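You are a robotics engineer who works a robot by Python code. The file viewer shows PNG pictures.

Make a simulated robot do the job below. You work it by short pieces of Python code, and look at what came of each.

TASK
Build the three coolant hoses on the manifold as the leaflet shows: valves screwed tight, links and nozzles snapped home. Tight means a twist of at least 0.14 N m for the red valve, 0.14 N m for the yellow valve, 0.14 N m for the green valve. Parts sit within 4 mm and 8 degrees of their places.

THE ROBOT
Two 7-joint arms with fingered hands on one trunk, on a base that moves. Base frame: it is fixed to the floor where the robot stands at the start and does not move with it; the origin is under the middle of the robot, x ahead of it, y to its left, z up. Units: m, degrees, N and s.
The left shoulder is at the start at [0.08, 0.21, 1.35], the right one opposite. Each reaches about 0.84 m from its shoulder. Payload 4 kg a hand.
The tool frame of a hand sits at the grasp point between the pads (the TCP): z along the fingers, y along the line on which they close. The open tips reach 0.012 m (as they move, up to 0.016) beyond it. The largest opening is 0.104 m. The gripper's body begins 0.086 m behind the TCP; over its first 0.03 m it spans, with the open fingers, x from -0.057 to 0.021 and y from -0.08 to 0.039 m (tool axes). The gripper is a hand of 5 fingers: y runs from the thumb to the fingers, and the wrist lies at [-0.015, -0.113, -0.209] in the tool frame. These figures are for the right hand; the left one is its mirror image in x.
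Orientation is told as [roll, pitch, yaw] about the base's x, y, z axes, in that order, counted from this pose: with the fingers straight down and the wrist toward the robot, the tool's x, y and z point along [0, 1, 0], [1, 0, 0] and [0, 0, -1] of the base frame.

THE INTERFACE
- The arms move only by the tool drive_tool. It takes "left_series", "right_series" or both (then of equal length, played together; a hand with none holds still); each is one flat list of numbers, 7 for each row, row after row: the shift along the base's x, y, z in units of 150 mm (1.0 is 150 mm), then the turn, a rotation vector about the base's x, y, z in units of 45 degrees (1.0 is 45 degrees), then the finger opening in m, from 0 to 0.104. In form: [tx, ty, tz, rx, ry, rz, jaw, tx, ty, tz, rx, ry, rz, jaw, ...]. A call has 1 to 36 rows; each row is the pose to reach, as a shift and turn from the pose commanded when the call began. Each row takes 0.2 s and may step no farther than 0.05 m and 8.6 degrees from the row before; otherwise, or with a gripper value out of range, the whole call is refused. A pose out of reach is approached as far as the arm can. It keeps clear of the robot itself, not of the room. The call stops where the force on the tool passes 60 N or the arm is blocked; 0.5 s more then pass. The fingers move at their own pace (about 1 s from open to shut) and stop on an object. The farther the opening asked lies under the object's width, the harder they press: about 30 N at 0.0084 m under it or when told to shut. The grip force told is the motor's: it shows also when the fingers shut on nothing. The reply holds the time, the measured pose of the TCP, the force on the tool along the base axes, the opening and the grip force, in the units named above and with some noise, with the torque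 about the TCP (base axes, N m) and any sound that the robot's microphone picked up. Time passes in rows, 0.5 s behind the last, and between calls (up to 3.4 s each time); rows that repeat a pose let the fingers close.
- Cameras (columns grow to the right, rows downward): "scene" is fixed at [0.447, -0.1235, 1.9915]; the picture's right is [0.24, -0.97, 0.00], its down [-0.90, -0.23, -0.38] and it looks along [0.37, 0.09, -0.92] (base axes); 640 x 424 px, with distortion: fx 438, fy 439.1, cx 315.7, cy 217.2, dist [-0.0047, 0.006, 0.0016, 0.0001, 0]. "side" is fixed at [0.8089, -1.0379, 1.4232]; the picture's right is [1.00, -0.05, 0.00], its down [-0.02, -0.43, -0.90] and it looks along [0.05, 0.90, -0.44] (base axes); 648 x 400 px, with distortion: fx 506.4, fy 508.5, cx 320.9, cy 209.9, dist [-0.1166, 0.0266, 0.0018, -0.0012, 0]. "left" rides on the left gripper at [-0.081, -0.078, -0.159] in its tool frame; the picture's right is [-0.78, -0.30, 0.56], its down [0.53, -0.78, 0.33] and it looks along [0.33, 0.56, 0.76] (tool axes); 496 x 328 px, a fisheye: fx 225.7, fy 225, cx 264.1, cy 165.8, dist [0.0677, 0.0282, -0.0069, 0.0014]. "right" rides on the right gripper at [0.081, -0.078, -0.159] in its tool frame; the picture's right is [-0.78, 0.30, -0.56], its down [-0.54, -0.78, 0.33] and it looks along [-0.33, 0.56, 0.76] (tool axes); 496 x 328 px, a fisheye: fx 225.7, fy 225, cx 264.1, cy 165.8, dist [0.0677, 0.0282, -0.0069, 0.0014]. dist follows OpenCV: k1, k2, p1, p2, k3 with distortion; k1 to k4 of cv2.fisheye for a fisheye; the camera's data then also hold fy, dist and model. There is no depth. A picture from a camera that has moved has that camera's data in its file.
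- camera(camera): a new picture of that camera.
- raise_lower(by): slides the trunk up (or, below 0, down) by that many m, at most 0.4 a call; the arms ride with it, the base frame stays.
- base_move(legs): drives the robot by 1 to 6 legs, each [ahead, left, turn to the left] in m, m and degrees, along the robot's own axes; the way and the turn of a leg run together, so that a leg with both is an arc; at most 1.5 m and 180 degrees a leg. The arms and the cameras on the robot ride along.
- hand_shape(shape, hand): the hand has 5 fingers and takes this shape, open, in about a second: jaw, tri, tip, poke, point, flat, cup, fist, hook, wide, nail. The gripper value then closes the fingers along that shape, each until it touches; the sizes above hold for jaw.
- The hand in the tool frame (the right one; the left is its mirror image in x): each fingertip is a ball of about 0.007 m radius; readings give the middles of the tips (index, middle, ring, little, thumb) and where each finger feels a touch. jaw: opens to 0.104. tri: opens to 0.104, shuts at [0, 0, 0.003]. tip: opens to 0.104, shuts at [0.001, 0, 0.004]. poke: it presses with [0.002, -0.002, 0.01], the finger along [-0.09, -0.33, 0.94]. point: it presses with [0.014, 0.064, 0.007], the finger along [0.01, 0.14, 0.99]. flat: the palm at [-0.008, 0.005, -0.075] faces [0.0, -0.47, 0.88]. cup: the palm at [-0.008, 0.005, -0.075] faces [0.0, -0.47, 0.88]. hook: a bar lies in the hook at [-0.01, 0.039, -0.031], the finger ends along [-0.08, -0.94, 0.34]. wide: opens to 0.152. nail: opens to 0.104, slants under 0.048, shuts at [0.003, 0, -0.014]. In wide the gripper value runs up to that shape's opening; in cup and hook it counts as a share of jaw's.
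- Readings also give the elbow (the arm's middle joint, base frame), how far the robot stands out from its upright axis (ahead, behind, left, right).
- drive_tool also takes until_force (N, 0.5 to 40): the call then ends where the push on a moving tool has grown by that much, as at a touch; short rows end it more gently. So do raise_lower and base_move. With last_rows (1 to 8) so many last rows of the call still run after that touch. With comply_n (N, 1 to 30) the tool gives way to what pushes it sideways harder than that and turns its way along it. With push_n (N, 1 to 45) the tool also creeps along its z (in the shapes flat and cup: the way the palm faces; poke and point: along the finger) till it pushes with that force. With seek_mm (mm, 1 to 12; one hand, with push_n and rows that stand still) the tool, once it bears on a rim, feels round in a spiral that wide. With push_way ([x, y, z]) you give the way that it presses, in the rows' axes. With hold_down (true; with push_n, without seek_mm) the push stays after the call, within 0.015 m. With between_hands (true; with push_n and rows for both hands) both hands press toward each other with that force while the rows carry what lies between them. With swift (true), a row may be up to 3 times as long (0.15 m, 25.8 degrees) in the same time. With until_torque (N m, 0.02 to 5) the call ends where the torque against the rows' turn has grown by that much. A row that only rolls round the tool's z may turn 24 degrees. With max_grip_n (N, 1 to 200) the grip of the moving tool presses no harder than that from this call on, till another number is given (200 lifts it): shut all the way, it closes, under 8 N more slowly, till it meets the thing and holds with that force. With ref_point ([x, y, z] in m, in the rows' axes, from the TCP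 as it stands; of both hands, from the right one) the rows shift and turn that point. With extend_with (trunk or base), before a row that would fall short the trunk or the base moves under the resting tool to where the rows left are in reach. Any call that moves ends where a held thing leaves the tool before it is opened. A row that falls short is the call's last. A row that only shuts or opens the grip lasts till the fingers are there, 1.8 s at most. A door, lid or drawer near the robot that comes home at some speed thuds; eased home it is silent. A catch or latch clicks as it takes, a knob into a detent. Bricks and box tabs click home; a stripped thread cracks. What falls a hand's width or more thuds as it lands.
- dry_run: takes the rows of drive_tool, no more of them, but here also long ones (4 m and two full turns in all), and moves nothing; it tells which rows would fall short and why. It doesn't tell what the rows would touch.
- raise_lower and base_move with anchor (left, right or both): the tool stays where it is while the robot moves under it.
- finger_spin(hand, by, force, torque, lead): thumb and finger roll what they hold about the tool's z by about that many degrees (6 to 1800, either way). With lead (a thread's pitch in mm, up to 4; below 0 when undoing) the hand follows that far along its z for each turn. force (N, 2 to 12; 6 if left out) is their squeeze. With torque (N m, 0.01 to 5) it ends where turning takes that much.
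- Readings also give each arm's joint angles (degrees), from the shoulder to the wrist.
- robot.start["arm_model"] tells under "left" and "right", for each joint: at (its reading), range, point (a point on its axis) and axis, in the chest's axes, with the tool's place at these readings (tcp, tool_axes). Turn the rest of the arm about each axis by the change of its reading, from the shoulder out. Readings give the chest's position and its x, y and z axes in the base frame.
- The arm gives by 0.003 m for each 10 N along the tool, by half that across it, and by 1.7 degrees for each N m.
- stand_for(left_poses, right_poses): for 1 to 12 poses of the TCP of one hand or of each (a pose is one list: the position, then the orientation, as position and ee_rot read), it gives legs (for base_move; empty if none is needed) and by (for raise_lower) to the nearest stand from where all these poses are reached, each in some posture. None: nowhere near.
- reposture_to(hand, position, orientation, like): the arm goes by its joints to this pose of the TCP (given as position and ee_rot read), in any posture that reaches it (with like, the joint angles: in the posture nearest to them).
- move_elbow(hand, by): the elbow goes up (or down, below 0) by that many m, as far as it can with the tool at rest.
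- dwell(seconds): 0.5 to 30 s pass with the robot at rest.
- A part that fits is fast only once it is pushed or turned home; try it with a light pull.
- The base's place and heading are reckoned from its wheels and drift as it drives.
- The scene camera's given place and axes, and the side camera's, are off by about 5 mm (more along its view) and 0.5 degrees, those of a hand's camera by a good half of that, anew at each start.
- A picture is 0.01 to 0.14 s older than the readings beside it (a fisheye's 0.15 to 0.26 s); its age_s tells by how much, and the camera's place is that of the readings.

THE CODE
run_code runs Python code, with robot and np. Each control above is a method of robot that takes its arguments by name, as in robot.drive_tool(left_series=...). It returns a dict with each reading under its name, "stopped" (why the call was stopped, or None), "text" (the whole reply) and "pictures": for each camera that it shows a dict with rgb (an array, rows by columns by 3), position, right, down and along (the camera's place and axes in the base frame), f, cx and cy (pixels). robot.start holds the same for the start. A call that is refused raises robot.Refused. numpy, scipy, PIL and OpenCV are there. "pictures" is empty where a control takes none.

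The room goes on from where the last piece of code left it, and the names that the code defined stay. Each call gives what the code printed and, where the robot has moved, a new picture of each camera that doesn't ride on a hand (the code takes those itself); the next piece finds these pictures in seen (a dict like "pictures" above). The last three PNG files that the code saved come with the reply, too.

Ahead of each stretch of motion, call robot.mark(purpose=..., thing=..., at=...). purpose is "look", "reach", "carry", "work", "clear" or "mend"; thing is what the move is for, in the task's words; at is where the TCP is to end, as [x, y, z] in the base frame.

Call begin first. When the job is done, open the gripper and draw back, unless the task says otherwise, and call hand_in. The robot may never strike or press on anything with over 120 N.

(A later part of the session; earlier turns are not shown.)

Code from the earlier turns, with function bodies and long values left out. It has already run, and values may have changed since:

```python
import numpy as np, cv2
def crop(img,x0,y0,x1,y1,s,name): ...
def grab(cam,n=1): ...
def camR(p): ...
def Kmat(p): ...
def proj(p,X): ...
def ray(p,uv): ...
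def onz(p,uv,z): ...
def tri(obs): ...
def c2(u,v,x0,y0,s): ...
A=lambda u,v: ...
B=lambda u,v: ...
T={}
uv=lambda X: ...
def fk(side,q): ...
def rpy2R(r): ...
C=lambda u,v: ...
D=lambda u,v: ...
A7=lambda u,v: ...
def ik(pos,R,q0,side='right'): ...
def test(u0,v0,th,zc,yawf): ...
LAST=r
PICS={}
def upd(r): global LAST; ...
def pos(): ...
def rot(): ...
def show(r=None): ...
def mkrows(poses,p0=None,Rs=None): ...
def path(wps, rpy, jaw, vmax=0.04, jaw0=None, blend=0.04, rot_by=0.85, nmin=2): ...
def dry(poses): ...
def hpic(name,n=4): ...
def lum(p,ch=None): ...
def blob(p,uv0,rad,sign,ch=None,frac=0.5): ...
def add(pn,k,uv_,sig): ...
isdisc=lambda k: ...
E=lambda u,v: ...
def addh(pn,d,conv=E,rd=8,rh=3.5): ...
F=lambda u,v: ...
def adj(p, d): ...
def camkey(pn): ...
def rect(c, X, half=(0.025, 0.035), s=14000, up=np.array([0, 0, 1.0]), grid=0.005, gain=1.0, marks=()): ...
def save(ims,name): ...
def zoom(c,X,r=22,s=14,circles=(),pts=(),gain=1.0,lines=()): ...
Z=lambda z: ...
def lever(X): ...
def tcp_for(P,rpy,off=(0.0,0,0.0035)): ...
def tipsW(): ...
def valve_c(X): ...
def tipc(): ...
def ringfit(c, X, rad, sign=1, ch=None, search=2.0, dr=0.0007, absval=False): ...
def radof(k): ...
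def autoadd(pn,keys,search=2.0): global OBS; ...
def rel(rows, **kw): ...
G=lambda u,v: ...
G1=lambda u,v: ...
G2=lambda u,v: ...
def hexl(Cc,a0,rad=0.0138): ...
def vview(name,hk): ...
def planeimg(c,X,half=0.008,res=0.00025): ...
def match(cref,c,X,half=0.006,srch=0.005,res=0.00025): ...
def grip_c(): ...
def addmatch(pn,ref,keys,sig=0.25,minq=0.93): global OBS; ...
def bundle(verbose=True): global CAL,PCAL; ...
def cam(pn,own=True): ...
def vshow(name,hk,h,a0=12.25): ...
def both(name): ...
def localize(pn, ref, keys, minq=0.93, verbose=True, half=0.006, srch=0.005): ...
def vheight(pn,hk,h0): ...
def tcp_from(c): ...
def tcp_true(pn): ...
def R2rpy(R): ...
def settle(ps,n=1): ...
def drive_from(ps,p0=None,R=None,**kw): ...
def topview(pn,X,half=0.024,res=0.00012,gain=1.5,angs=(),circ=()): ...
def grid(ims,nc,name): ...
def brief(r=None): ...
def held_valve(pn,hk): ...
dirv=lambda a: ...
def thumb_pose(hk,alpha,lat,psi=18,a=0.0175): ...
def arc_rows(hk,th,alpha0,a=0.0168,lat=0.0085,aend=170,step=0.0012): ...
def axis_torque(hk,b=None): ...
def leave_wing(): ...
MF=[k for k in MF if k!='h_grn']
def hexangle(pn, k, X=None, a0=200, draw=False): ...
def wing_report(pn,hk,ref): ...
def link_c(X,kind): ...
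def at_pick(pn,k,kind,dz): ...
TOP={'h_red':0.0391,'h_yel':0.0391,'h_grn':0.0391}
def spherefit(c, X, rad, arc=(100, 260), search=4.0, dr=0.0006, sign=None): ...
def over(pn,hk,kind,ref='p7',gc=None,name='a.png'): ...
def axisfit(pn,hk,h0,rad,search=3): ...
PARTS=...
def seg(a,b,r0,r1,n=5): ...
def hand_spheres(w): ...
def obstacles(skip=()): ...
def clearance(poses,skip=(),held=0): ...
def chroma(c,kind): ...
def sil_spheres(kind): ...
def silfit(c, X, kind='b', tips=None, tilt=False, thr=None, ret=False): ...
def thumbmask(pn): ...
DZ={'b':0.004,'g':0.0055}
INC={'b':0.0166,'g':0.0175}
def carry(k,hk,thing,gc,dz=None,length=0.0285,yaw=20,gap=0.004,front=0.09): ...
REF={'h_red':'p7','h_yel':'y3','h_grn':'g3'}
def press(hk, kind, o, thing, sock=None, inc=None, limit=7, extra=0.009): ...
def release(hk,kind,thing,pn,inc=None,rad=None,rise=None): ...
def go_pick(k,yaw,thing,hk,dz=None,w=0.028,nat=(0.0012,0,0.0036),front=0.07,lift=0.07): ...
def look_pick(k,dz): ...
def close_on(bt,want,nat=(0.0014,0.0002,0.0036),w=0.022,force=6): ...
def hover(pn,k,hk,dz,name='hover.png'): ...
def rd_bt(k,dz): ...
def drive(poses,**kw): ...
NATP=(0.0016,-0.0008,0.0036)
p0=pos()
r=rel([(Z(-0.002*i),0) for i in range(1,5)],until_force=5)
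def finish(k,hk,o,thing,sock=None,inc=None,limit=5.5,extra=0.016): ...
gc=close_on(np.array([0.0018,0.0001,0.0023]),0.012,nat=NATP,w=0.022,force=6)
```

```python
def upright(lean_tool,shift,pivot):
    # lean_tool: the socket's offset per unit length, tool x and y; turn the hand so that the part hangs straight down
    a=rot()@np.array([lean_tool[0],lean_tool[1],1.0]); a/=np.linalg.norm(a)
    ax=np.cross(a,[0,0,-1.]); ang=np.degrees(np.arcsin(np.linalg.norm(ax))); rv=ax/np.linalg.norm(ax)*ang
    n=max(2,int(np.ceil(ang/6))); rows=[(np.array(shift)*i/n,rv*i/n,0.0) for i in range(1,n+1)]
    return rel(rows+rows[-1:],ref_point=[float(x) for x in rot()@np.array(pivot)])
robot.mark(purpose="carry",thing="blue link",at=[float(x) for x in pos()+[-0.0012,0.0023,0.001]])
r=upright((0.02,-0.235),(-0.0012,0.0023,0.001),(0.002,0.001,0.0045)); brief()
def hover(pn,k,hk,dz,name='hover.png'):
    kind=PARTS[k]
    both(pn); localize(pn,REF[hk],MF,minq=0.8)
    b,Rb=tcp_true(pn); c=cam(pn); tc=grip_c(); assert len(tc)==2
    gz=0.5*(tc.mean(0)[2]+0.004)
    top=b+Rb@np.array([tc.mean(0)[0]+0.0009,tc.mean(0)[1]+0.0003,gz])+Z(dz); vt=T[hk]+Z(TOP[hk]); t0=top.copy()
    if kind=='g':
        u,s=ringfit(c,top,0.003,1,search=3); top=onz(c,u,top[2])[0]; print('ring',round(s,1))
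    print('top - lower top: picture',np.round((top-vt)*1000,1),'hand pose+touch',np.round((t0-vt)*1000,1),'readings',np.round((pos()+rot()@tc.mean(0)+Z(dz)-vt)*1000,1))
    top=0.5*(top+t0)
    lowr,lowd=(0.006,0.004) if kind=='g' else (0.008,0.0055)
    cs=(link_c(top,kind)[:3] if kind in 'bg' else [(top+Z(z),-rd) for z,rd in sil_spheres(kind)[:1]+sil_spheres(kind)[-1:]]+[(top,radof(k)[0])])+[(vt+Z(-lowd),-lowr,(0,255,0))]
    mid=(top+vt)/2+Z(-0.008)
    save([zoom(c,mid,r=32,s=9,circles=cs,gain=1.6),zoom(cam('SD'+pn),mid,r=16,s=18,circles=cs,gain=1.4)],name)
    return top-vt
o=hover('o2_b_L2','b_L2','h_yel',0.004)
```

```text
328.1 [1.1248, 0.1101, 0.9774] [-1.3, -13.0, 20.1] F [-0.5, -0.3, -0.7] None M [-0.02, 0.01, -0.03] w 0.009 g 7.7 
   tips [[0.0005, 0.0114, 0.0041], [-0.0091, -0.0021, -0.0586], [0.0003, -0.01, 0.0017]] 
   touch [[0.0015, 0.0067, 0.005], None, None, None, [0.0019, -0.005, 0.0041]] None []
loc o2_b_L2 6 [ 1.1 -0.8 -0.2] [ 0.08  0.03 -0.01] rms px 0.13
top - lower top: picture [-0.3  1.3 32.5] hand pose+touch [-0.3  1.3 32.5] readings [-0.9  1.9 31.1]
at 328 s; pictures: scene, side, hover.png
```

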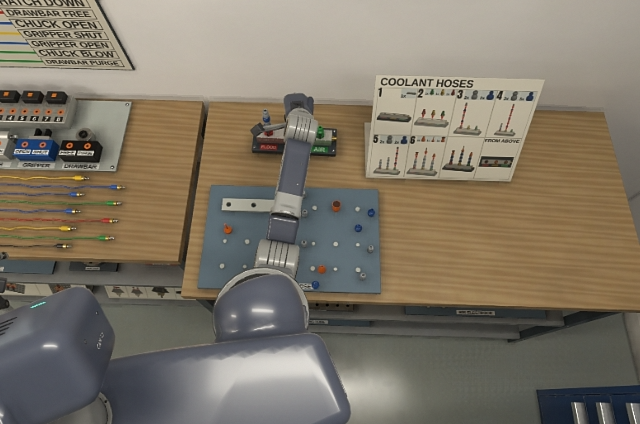

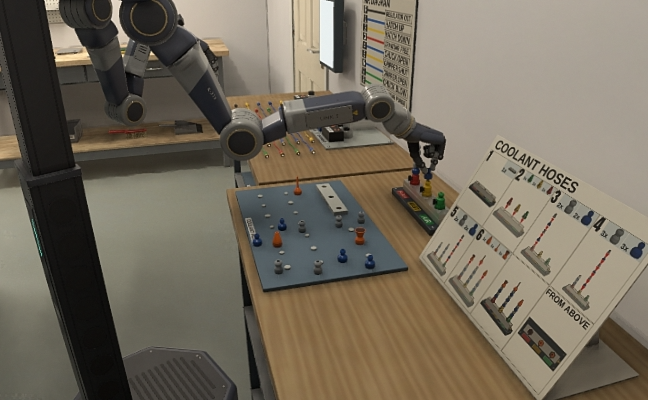

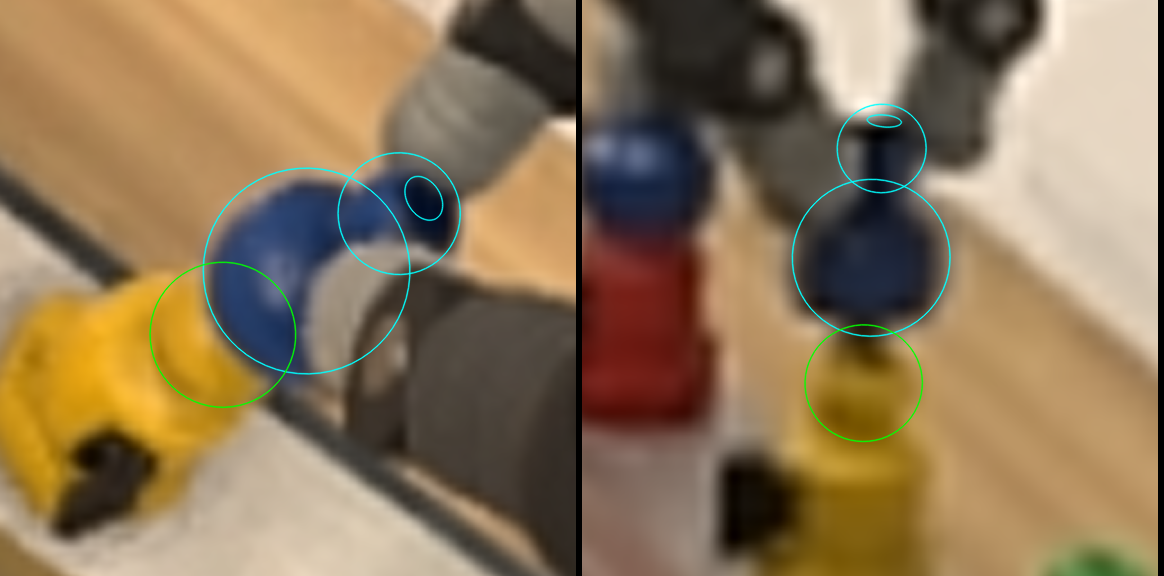

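```python
if finish('b_L2','h_yel',np.array([-0.0005,0.0007,0.032]),"blue link"):
    bt=go_pick('g5',40,"grey link",'h_yel',w=0.03,nat=(0.0016,-0.0005,0.0036))
```

```text
moved [  0.3  -1.8 -15.7] expected -15.6 F [0.0, -0.4, 1.6] heard snap | stopped in row 9 (right hand): the force of 12 grip 8.0 [[0.0012, 0.0068, 0.0046], [0.0015, -0.0047, 0.0041]]
released [1.1248 0.1092 0.9781] [0.1, 0.4, -0.3] None None
loc r_b_L2 6 [ 0.8 -0.9  0.8] [0.07 0.05 0.  ] rms px 0.09
rows 8 clearance (0.0136, 'g4', 7)
landed [ 0.4 -2.1  3.3] [0.2, 0.0, 39.8] [0.4, -0.4, -0.3] None None [0.5849, -0.0182, 1.0557]
fit 5.3 shift [-2.3  1.3 -0.7] grip point in tool [ 0.005  -0.002   0.0062] by readings [0.0034 0.0005 0.0069]
at 334 s; pictures: scene, side, done.png, pick.png
```

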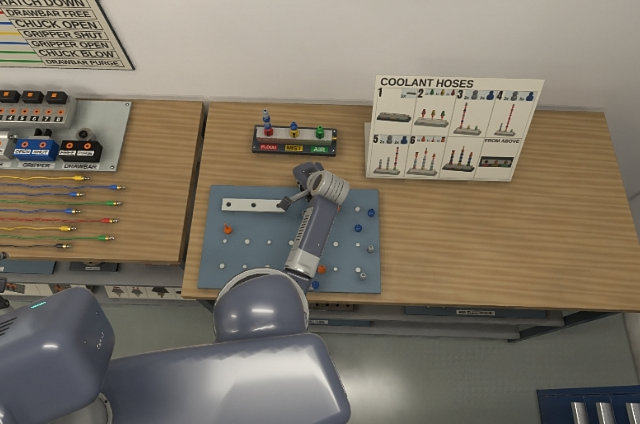

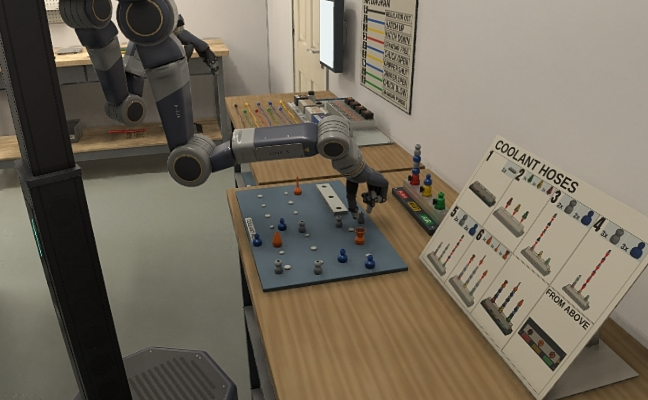

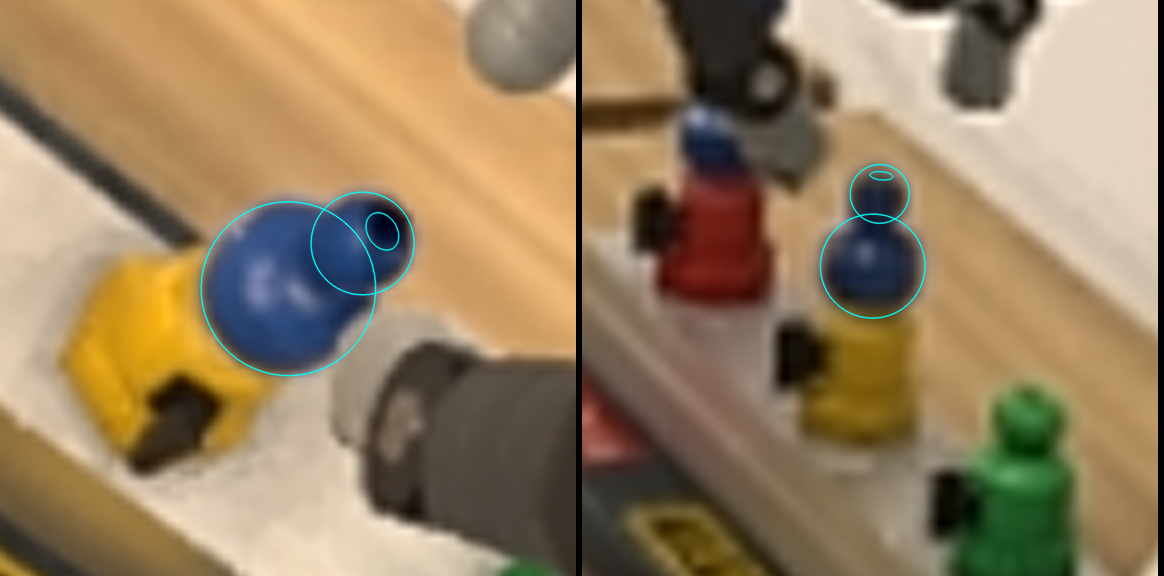

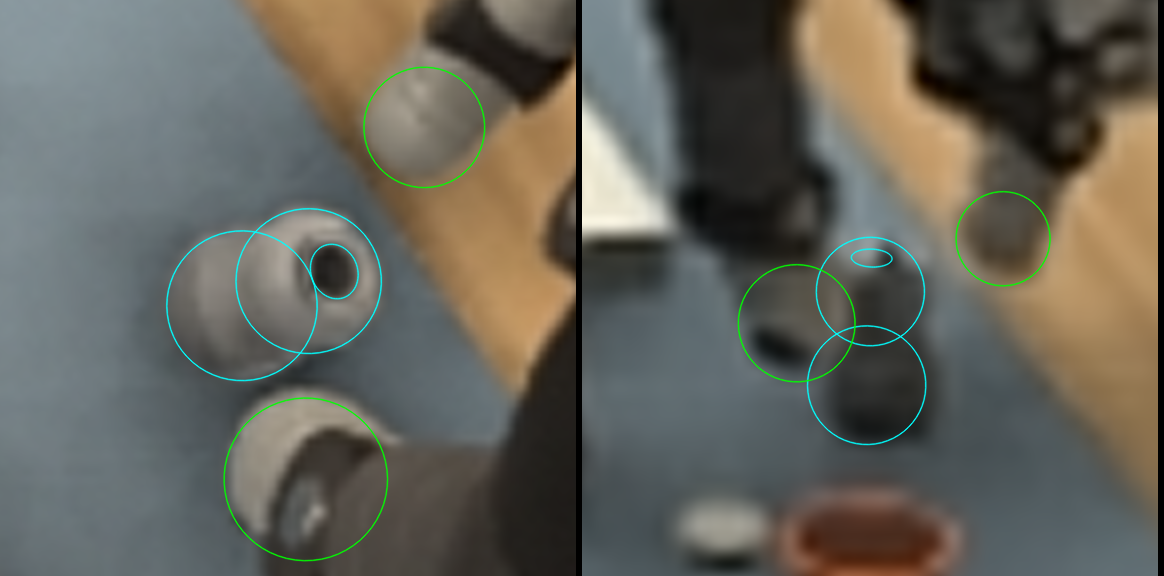

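```python
GRIP=10
gc=close_on(np.array([0.0043,-0.001,0.0066]),0.016,nat=NATP,w=0.026,force=7)
o=carry('g5','h_yel',"grey link",gc)
```

```text
grip 7.3 0.0097 [[0.0014, 0.0045, 0.0043], [0.0001, -0.0101, 0.003]] None t 336.0
rows 9 clearance (0.0173, 'h_yel', 5) (0.0559, 'h_red', 0)
landed [-1.3 -2.3 -1.2] [0.0, 0.3, 20.3] [0.0, 0.0, 0.8] None None grip 10.1 [[0.0008, 0.006, 0.0044], [0.0003, -0.0086, 0.0031]]
loc o_g5 8 [ 1.2 -0.5 -1. ] [0.04 0.06 0.03] rms px 0.34
ring 3.8
top - lower top: picture [ 0.6 -4.2 33.4] hand pose+touch [ 0.2 -1.8 33.4] readings [-0.7 -3.8 31.6]
at 338 s; pictures: scene, side, hover.png
```

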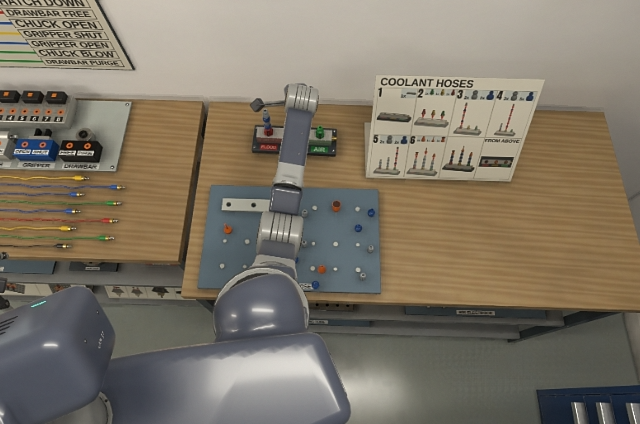

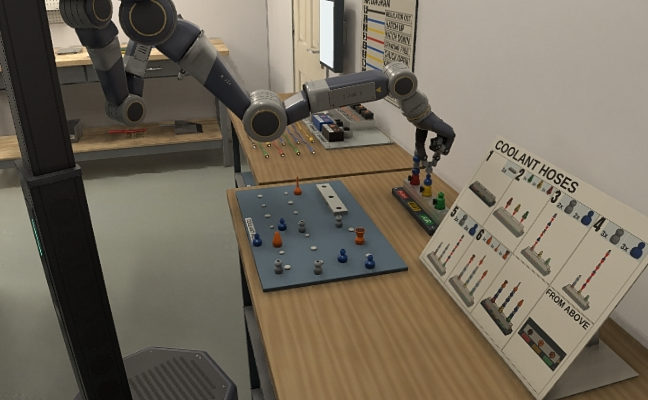

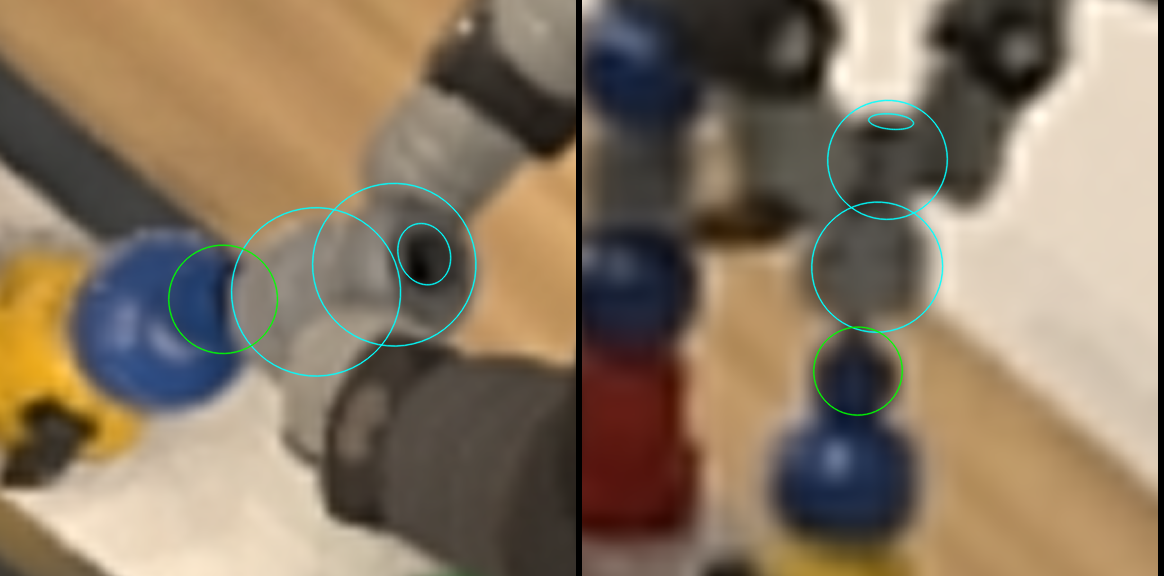

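```python
def press(hk,kind,o,thing,sock=None,inc=None,limit=7,extra=0.009):
    inc=INC[kind] if inc is None else inc
    dtop=-np.r_[o[:2],0]; ds=dtop if sock is None else -np.r_[sock,0]
    D=o[2]-inc
    zs=([0.0005] if np.linalg.norm(ds)>0.002 else [])+[0.003]+list(np.arange(0.007,D-0.002,0.004))+list(np.arange(D-0.001,D+extra,0.0025))
    rows=[]
    for z in zs:
        t=np.clip((z-(D-0.006))/0.006,0,1); rows.append((ds*(1-t)+dtop*t+Z(-z),0.0))
    robot.mark(purpose="work",thing=thing,at=[float(x) for x in pos()+dtop+Z(-D)])
    p0=pos(); r=rel(rows,until_force=limit)
    print('moved',np.round((pos()-p0)*1000,1),'expected',round(-D*1000,1),'F',LAST['right_force'],'heard',r.get('heard'),'|',(r['stopped'] or '')[:18],'of',len(rows),'grip',LAST['right_grasp_force'],grip_c().tolist())
    return r.get('heard')
if finish('g5','h_yel',np.array([-0.0001,-0.0035,0.0325]),"grey link",sock=(-0.0005,-0.0035)):
    bt=go_pick('b_mid',35,"blue link",'h_yel',w=0.026,nat=(0.0016,-0.0005,0.004))
```

```text
moved [  0.3   4.5 -16.5] expected -15.0 F [0.1, -0.1, 3.4] heard snap | stopped in row 9 ( of 11 grip 10.2 [[0.001, 0.0069, 0.0033], [-0.0008, -0.0099, 0.0018]]
released [1.1282 0.112  0.9979] [-0.4, 0.3, 0.1] None None
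loc r_g5 8 [1.5 0.7 0.2] [-0.01  0.12 -0.01] rms px 0.29
axis fit (array([-0.0001, -0.0003,  0.074 ]), np.float64(4.8)) expected 0.07300000000000001
rows 14 clearance (0.013, 'h_yel', 0)
landed [ 1.6 -1.9 -0.3] [-0.1, -0.1, 35.0] [0.6, 1.0, -0.5] None None [0.3868, -0.0447, 1.0861]
fit 4.6 shift [1.3 1.9 0.2] grip point in tool [0.0034 0.0007 0.0039] by readings [ 0.0041 -0.0007  0.0037]
at 347 s; pictures: scene, side, done.png, pick.png
```

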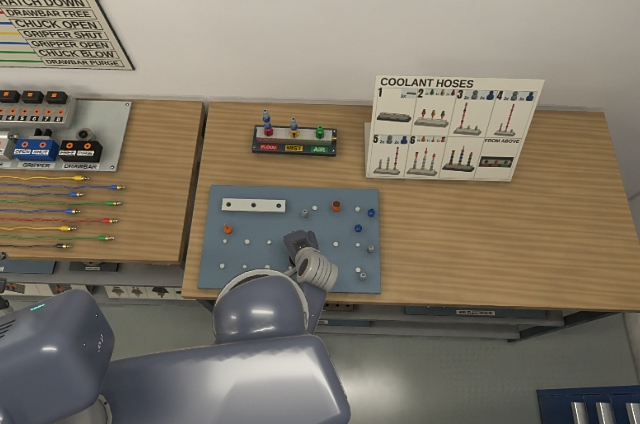

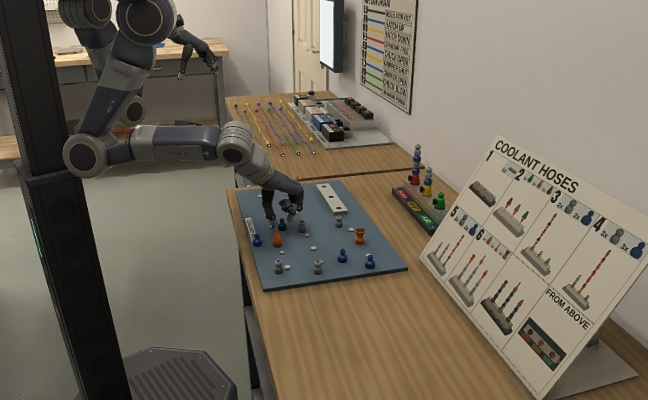

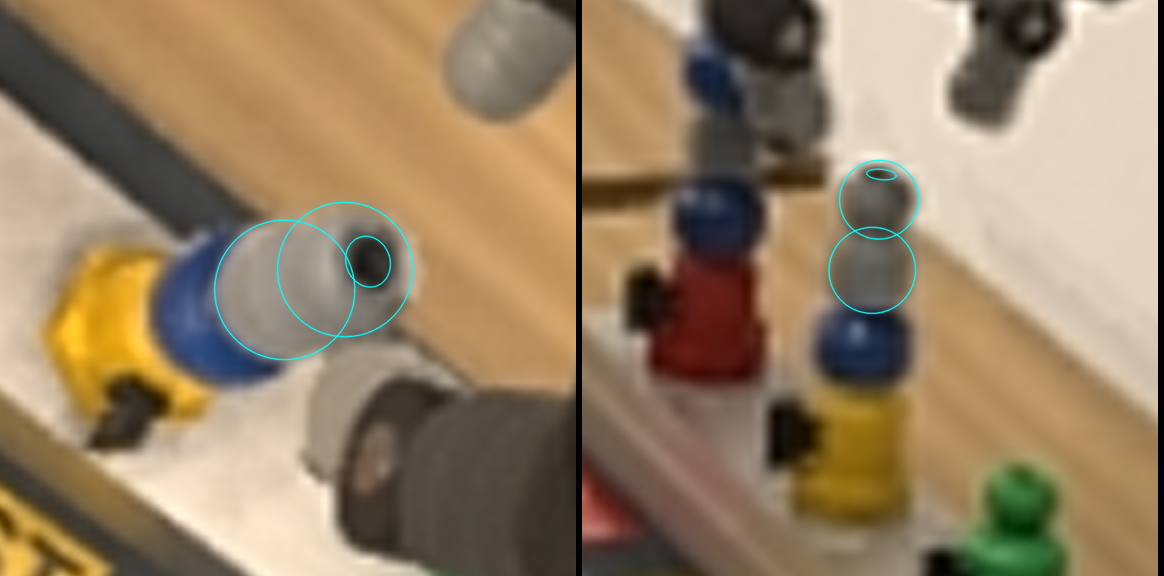

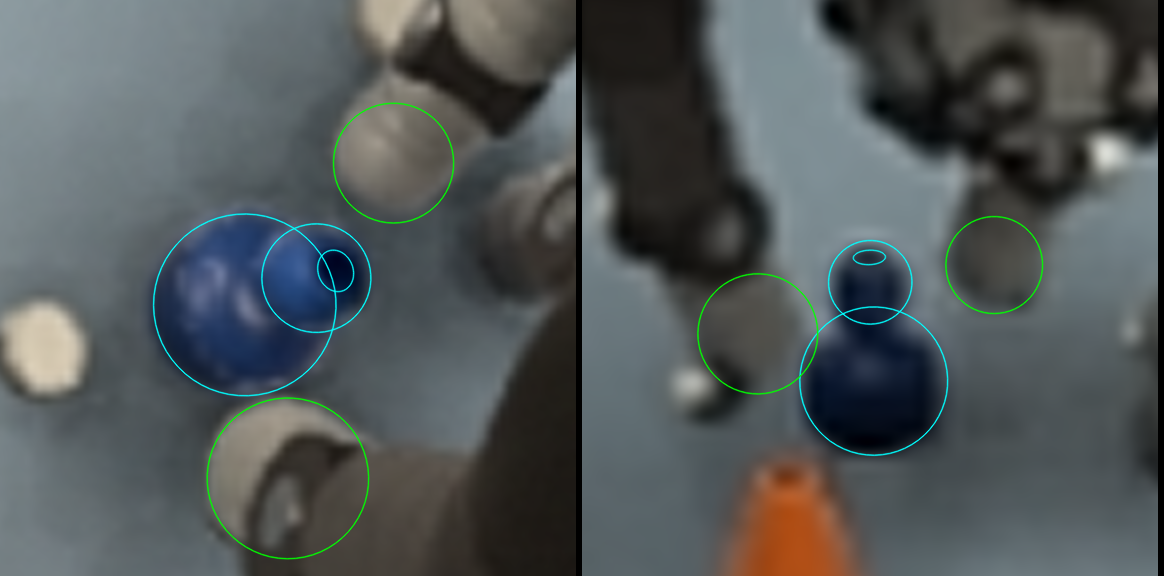

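```python
GRIP=8
gc=close_on(np.array([0.0034,0.0005,0.0038]),0.012,nat=(0.0014,-0.0005,0.0042),w=0.022,force=6)
o=carry('b_mid','h_yel',"blue link",gc,gap=0.005)
```

```text
grip 5.9 0.0084 [[0.0013, 0.0021, 0.004], [0.0024, -0.0079, 0.0044]] None t 348.0
rows 15 clearance (0.0145, 'h_yel', 11) (0.0562, 'h_red', 1)
landed [-0.8  0.5  0.8] [0.2, 0.1, 20.3] [0.6, 0.1, -0.1] None None grip 7.7 [[0.002, 0.0032, 0.0048], [0.0018, -0.0078, 0.0048]]
loc o_b_mid 7 [ 2.8 -0.3  0. ] [0.02 0.07 0.01] rms px 0.09
top - lower top: picture [ 0.1  0.7 34. ] hand pose+touch [ 0.1  0.7 34. ] readings [-1.5 -0.  33.5]
at 352 s; pictures: scene, side, hover.png
```

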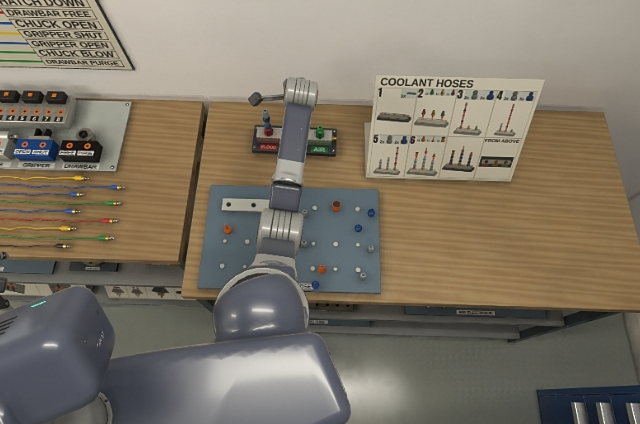

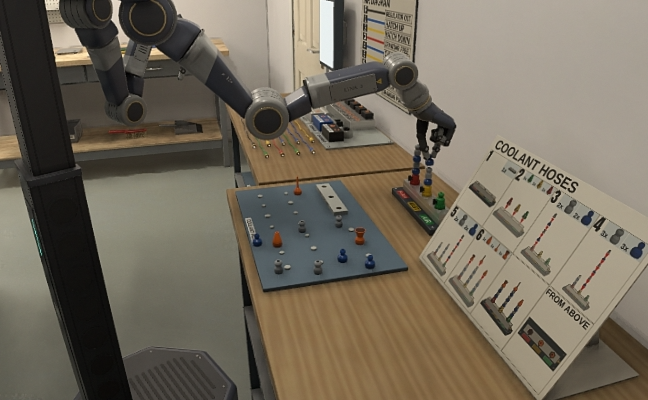

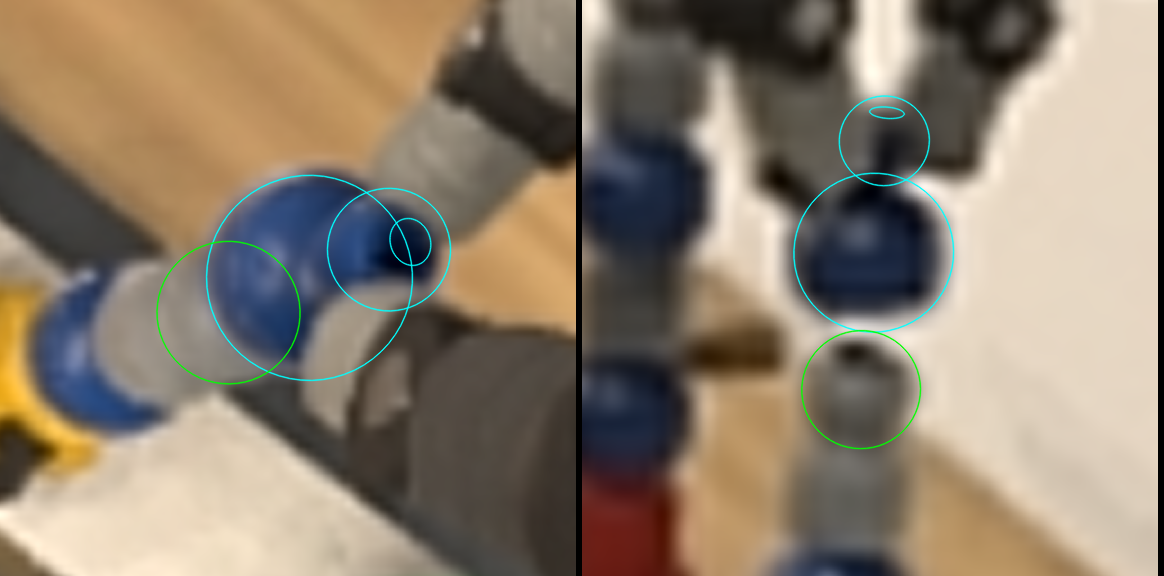

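```python
if finish('b_mid','h_yel',np.array([-0.0004,0.0009,0.0335]),"blue link"):
    bt=go_pick('g4',20,"grey link",'h_yel',w=0.03,nat=(0.0016,-0.0008,0.0036))
```

```text
moved [  1.2   0.3 -19.5] expected -17.1 F [1.5, -1.0, 2.0] heard snap | stopped in row 9 ( of 11 grip 7.8 [[0.0025, 0.0038, 0.004], [0.0011, -0.0069, 0.0043]]
released [1.1292 0.1098 1.0164] [-0.7, 0.0, 0.0] None None
loc r_b_mid 7 [ 0.  -0.2  0.5] [0.02 0.01 0.03] rms px 0.07
rows 10 clearance (0.0164, 'h_yel', 1)
landed [-1.5  0.2 -1.9] [0.1, 0.2, 19.8] [0.3, 0.5, 0.3] None None [0.502, -0.0302, 1.0509]
fit 4.9 shift [-2.1  0.6 -0.1] grip point in tool [ 0.0025 -0.0005  0.0016] by readings [0.0009 0.0006 0.0017]
at 359 s; pictures: scene, side, done.png, pick.png
```

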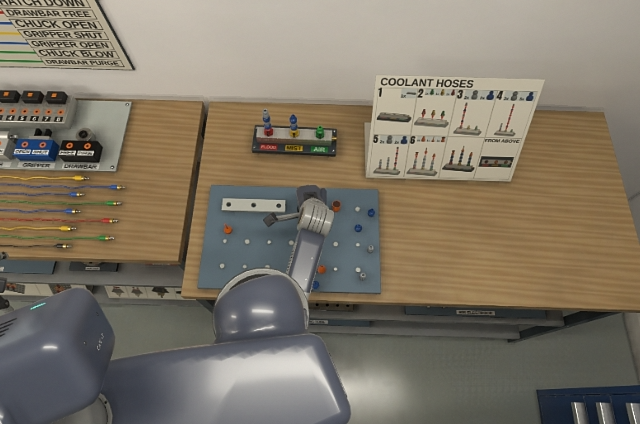

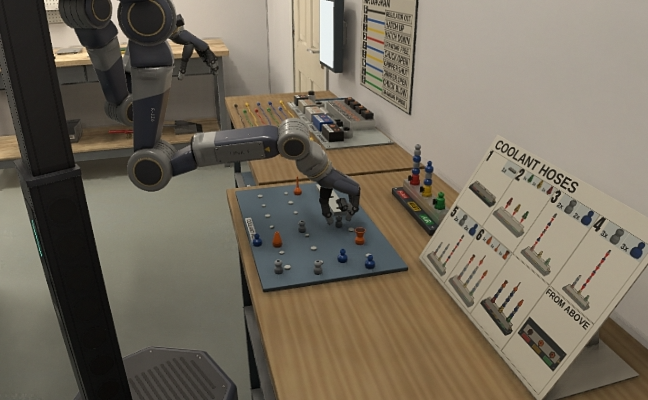

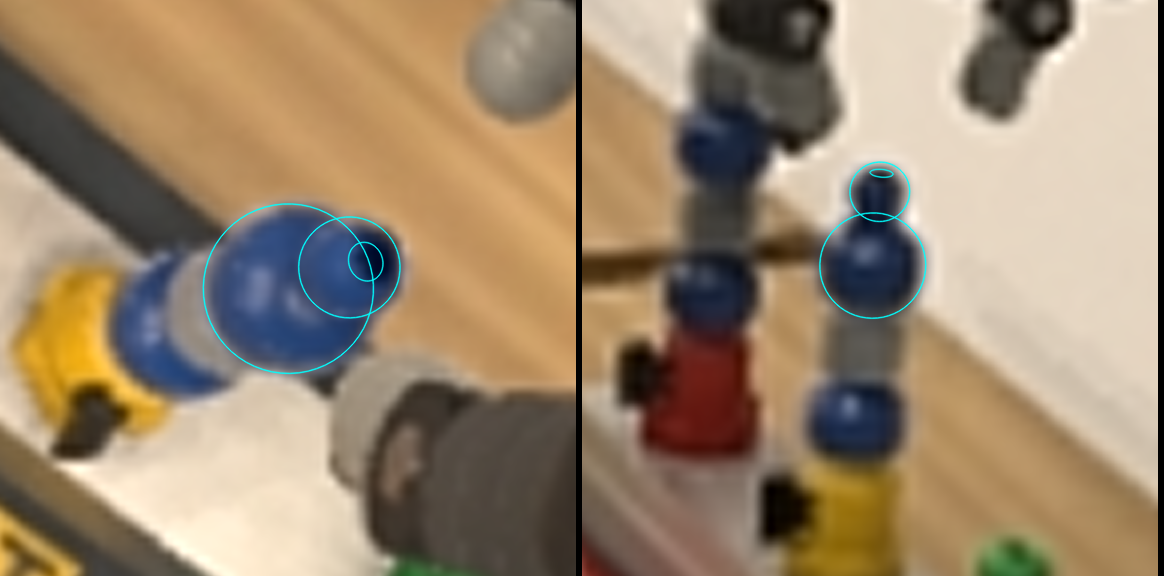

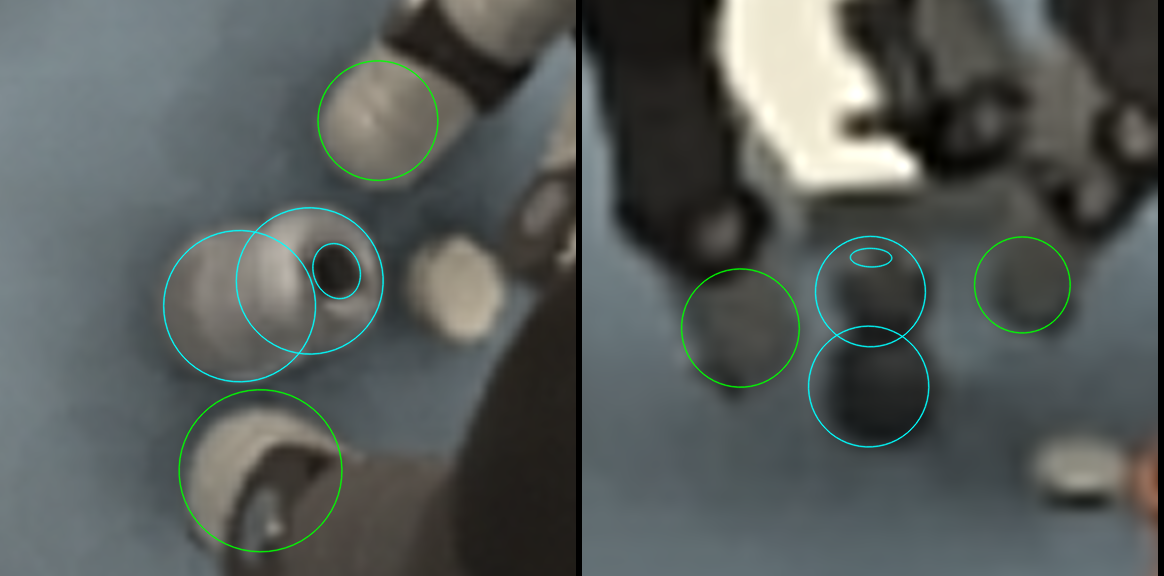

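```python
GRIP=10; NATP=(0.0016,-0.0014,0.0036)
gc=close_on(np.array([0.0022,-0.0004,0.0016]),0.016,nat=NATP,w=0.026,force=7)
o=carry('g4','h_yel',"grey link",gc,gap=0.005)
```

```text
grip 6.7 0.0112 [[0.0013, 0.0056, 0.0039], [0.001, -0.0093, 0.0035]] None t 360.5
rows 11 clearance (0.0161, 'h_yel', 7) (0.0572, 'h_red', 1)
landed [ 0.3 -1.9  3.7] [0.0, 0.0, 19.7] [-0.6, 0.5, 0.5] None None grip 9.9 [[0.0009, 0.007, 0.0041], [0.0011, -0.0087, 0.0032]]
loc o_g4 7 [ 0.5 -0.3 -0.9] [ 0.02 -0.01 -0.01] rms px 0.1
ring 4.1
top - lower top: picture [ 0.4 -2.6 36.1] hand pose+touch [ 1.  -2.1 36.1] readings [ 0.8 -3.  37.6]
at 363 s; pictures: scene, side, hover.png
```

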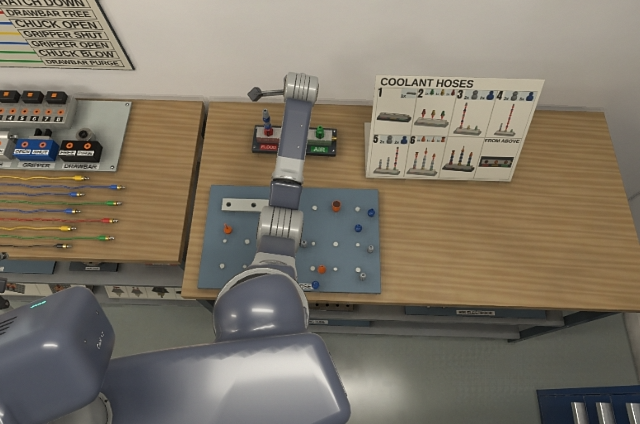

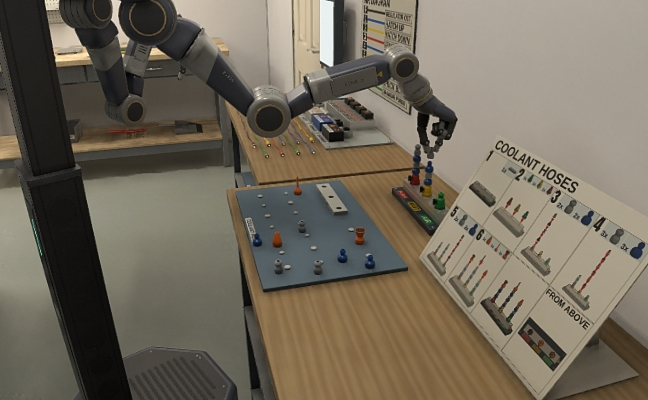

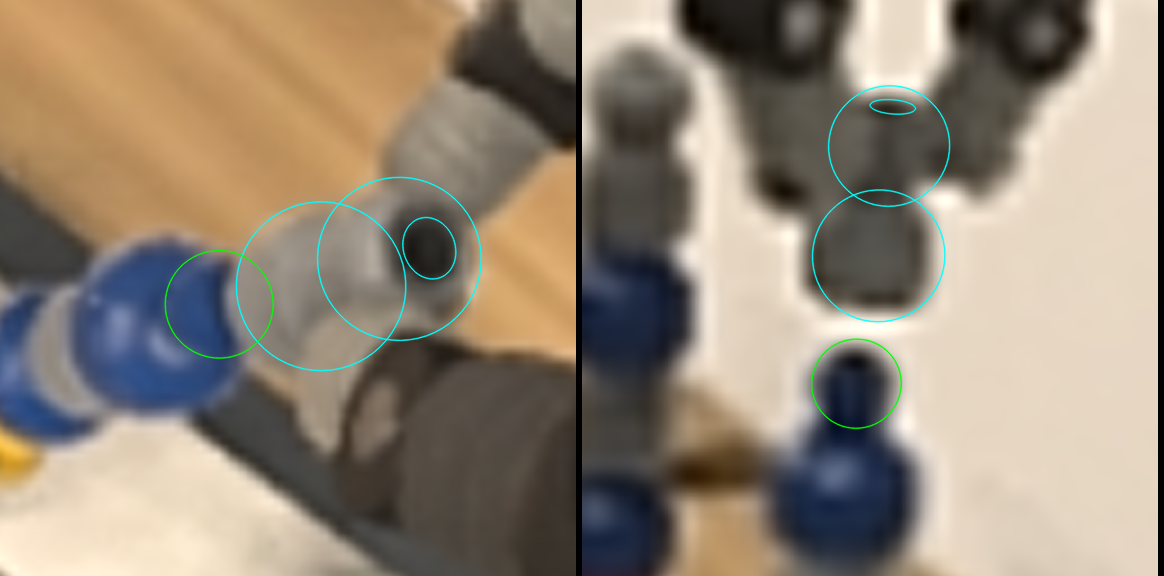

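```python
if finish('g4','h_yel',np.array([0.0005,-0.0022,0.036]),"grey link",sock=(-0.0003,-0.002)):
    bt=go_pick('b_front',52,"blue link",'h_yel',w=0.026,nat=(0.0016,-0.001,0.0042))
```

```text
moved [ -1.3   4.  -19.9] expected -18.5 F [1.0, -0.5, 1.6] heard snap | stopped in row 10  of 12 grip 9.5 [[0.0004, 0.0077, 0.0041], [-0.0003, -0.009, 0.0018]]
released [1.1289 0.1108 1.031 ] [-0.1, -0.3, -0.8] None None
loc r_g4 7 [1.3 1.3 0.7] [-0.08  0.1  -0.01] rms px 0.09
axis fit (array([-0.0001, -0.0001,  0.1081]), np.float64(5.2)) expected 0.10690000000000001
rows 16 clearance (0.0115, 'h_yel', 0)
landed [-1.9  0.5  0.2] [0.0, 0.3, 52.2] [-0.6, -0.2, 0.3] None None [0.3986, -0.0017, 1.0787]
fit 6.6 shift [-0.6 -0.6  0.2] grip point in tool [ 0.0005 -0.0001  0.0046] by readings [-0.0002 -0.0002  0.0045]
at 372 s; pictures: scene, side, done.png, pick.png
```

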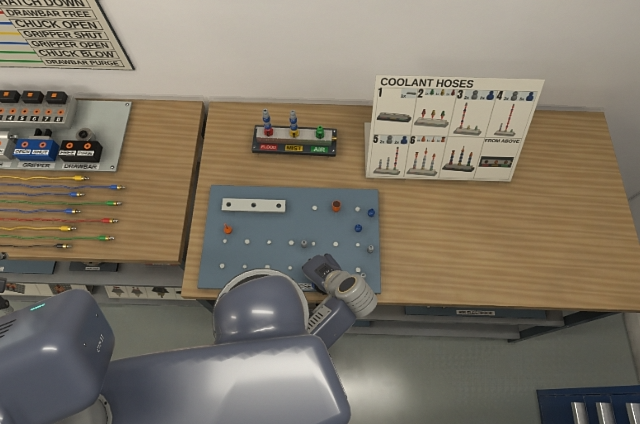

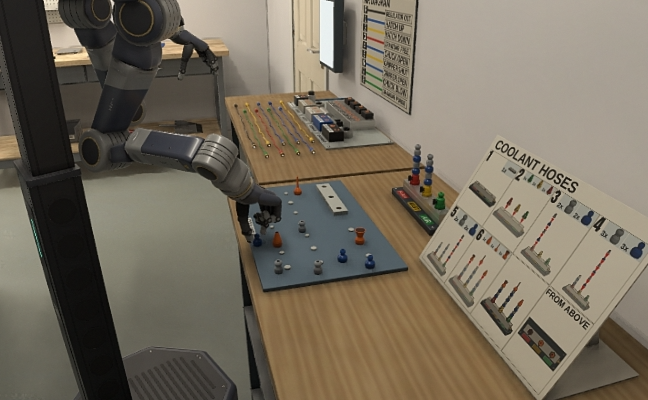

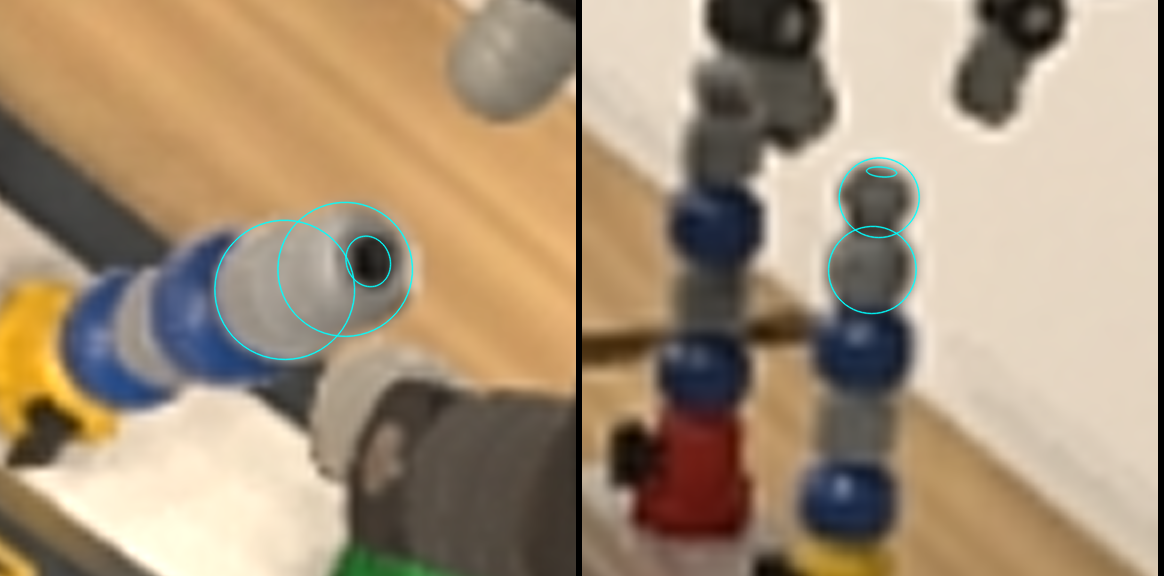

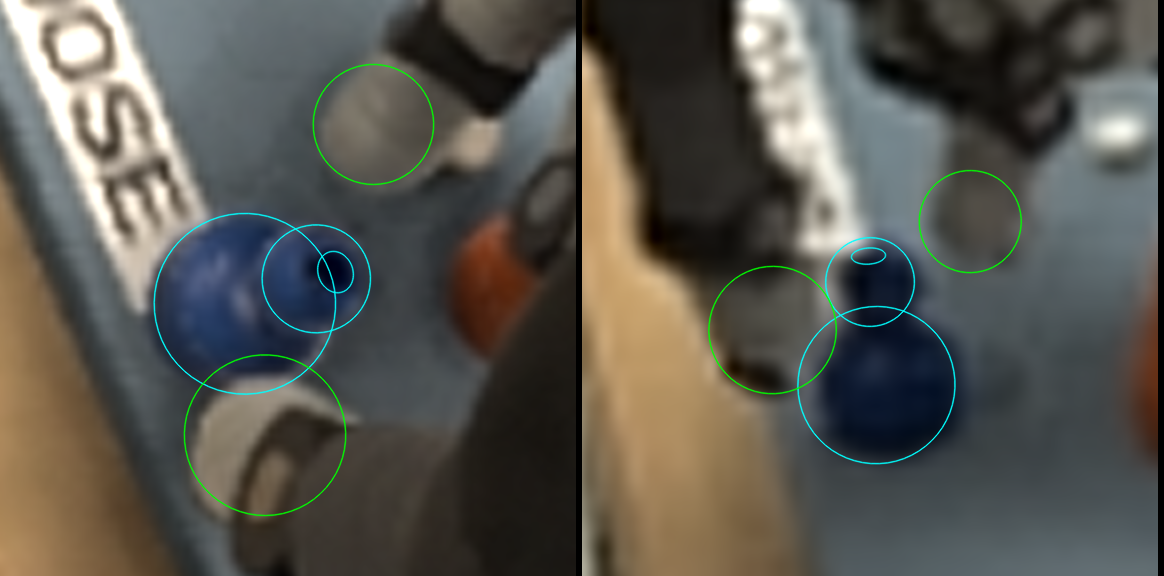

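```python
GRIP=8
gc=close_on(np.array([0.0006,0.0002,0.0045]),0.012,nat=(0.0013,-0.0008,0.0042),w=0.021,force=6)
o=carry('b_front','h_yel',"blue link",gc,gap=0.005)
```

```text
grip 6.5 0.0099 [[0.002, 0.0056, 0.0055], [0.0026, -0.0062, 0.0055]] None t 373.6
rows 17 clearance (0.0143, 'h_yel', 13) (0.0628, 'h_red', 1)
landed [-411.8 -167.1 -136.8] [0.0, 0.4, 51.3] [0.3, -0.9, 0.0] stopped in row 3 (right hand): the held thing left the tool; the commanded pose is now the measured one thud grip 5.0 []
loc o_b_front 3 [ 0.6  0.4 -0.1] [-0.05  0.07  0.06] rms px 0.12
Traceback (most recent call last):
  File "code86", line 4, in <module>
    o=carry('b_front','h_yel',"blue link",gc,gap=0.005)
  File "code66", line 24, in carry
    return hover('o_'+k,k,hk,dz)
  File "code78", line 13, in hover
    b,Rb=tcp_true(pn); c=cam(pn); tc=grip_c(); assert len(tc)==2
                                                      ^^^^^^^^^^
AssertionError
at 375 s; pictures: scene, side
```

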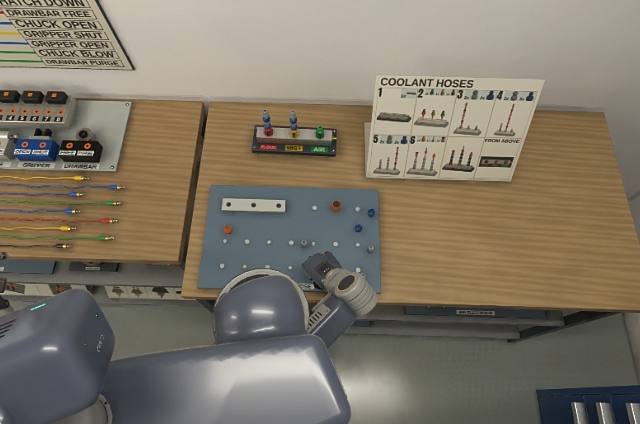

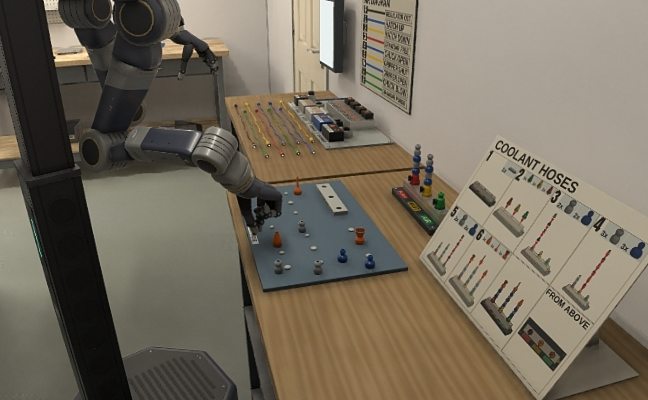

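```python
show()
SCn=grab('scene',8); SDn=grab('side',8); HRn=grab('right',8); HLn=grab('left',8)
crop(HRn['rgb'],0,0,496,328,3,'a.png'); crop(HLn['rgb'],0,0,496,328,3,'b.png'); crop(SDn['rgb'],0,180,330,400,4.5,'c.png')
```

```text
time: 374.6
right_position: [0.716, -0.0588, 0.9106]
right_ee_rot: [0.0, 0.4, 51.3]
right_force: [0.3, -0.9, 0.0]
right_moment: [0.01, -0.04, -0.01]
right_grip_width: 0.0003
right_grasp_force: 5.0
right_shape: tip
right_fingertips: [[0.0007, 0.0053, 0.0045], [-0.0075, -0.0039, -0.047], [-0.0251, -0.0071, -0.0562], [-0.0363, -0.0084, -0.0618], [-0.0004, -0.0069, 0.0029]]
right_joint angles: [43.3, -22.2, 27.1, 114.4, 46.2, -89.0, -81.3]
right_elbow: [0.4021, -0.0047, 1.0784]
right joints allow a turn about the tool's z of: [0.0, -40.0]
heard: thud
stopped in row 3 (right hand): the held thing left the tool; the commanded pose is now the measured one
STOPPED stopped in row 3 (right hand): the held thing left the tool; the commanded pose is now the measured one
at 375 s; pictures: a.png, b.png, c.png
```

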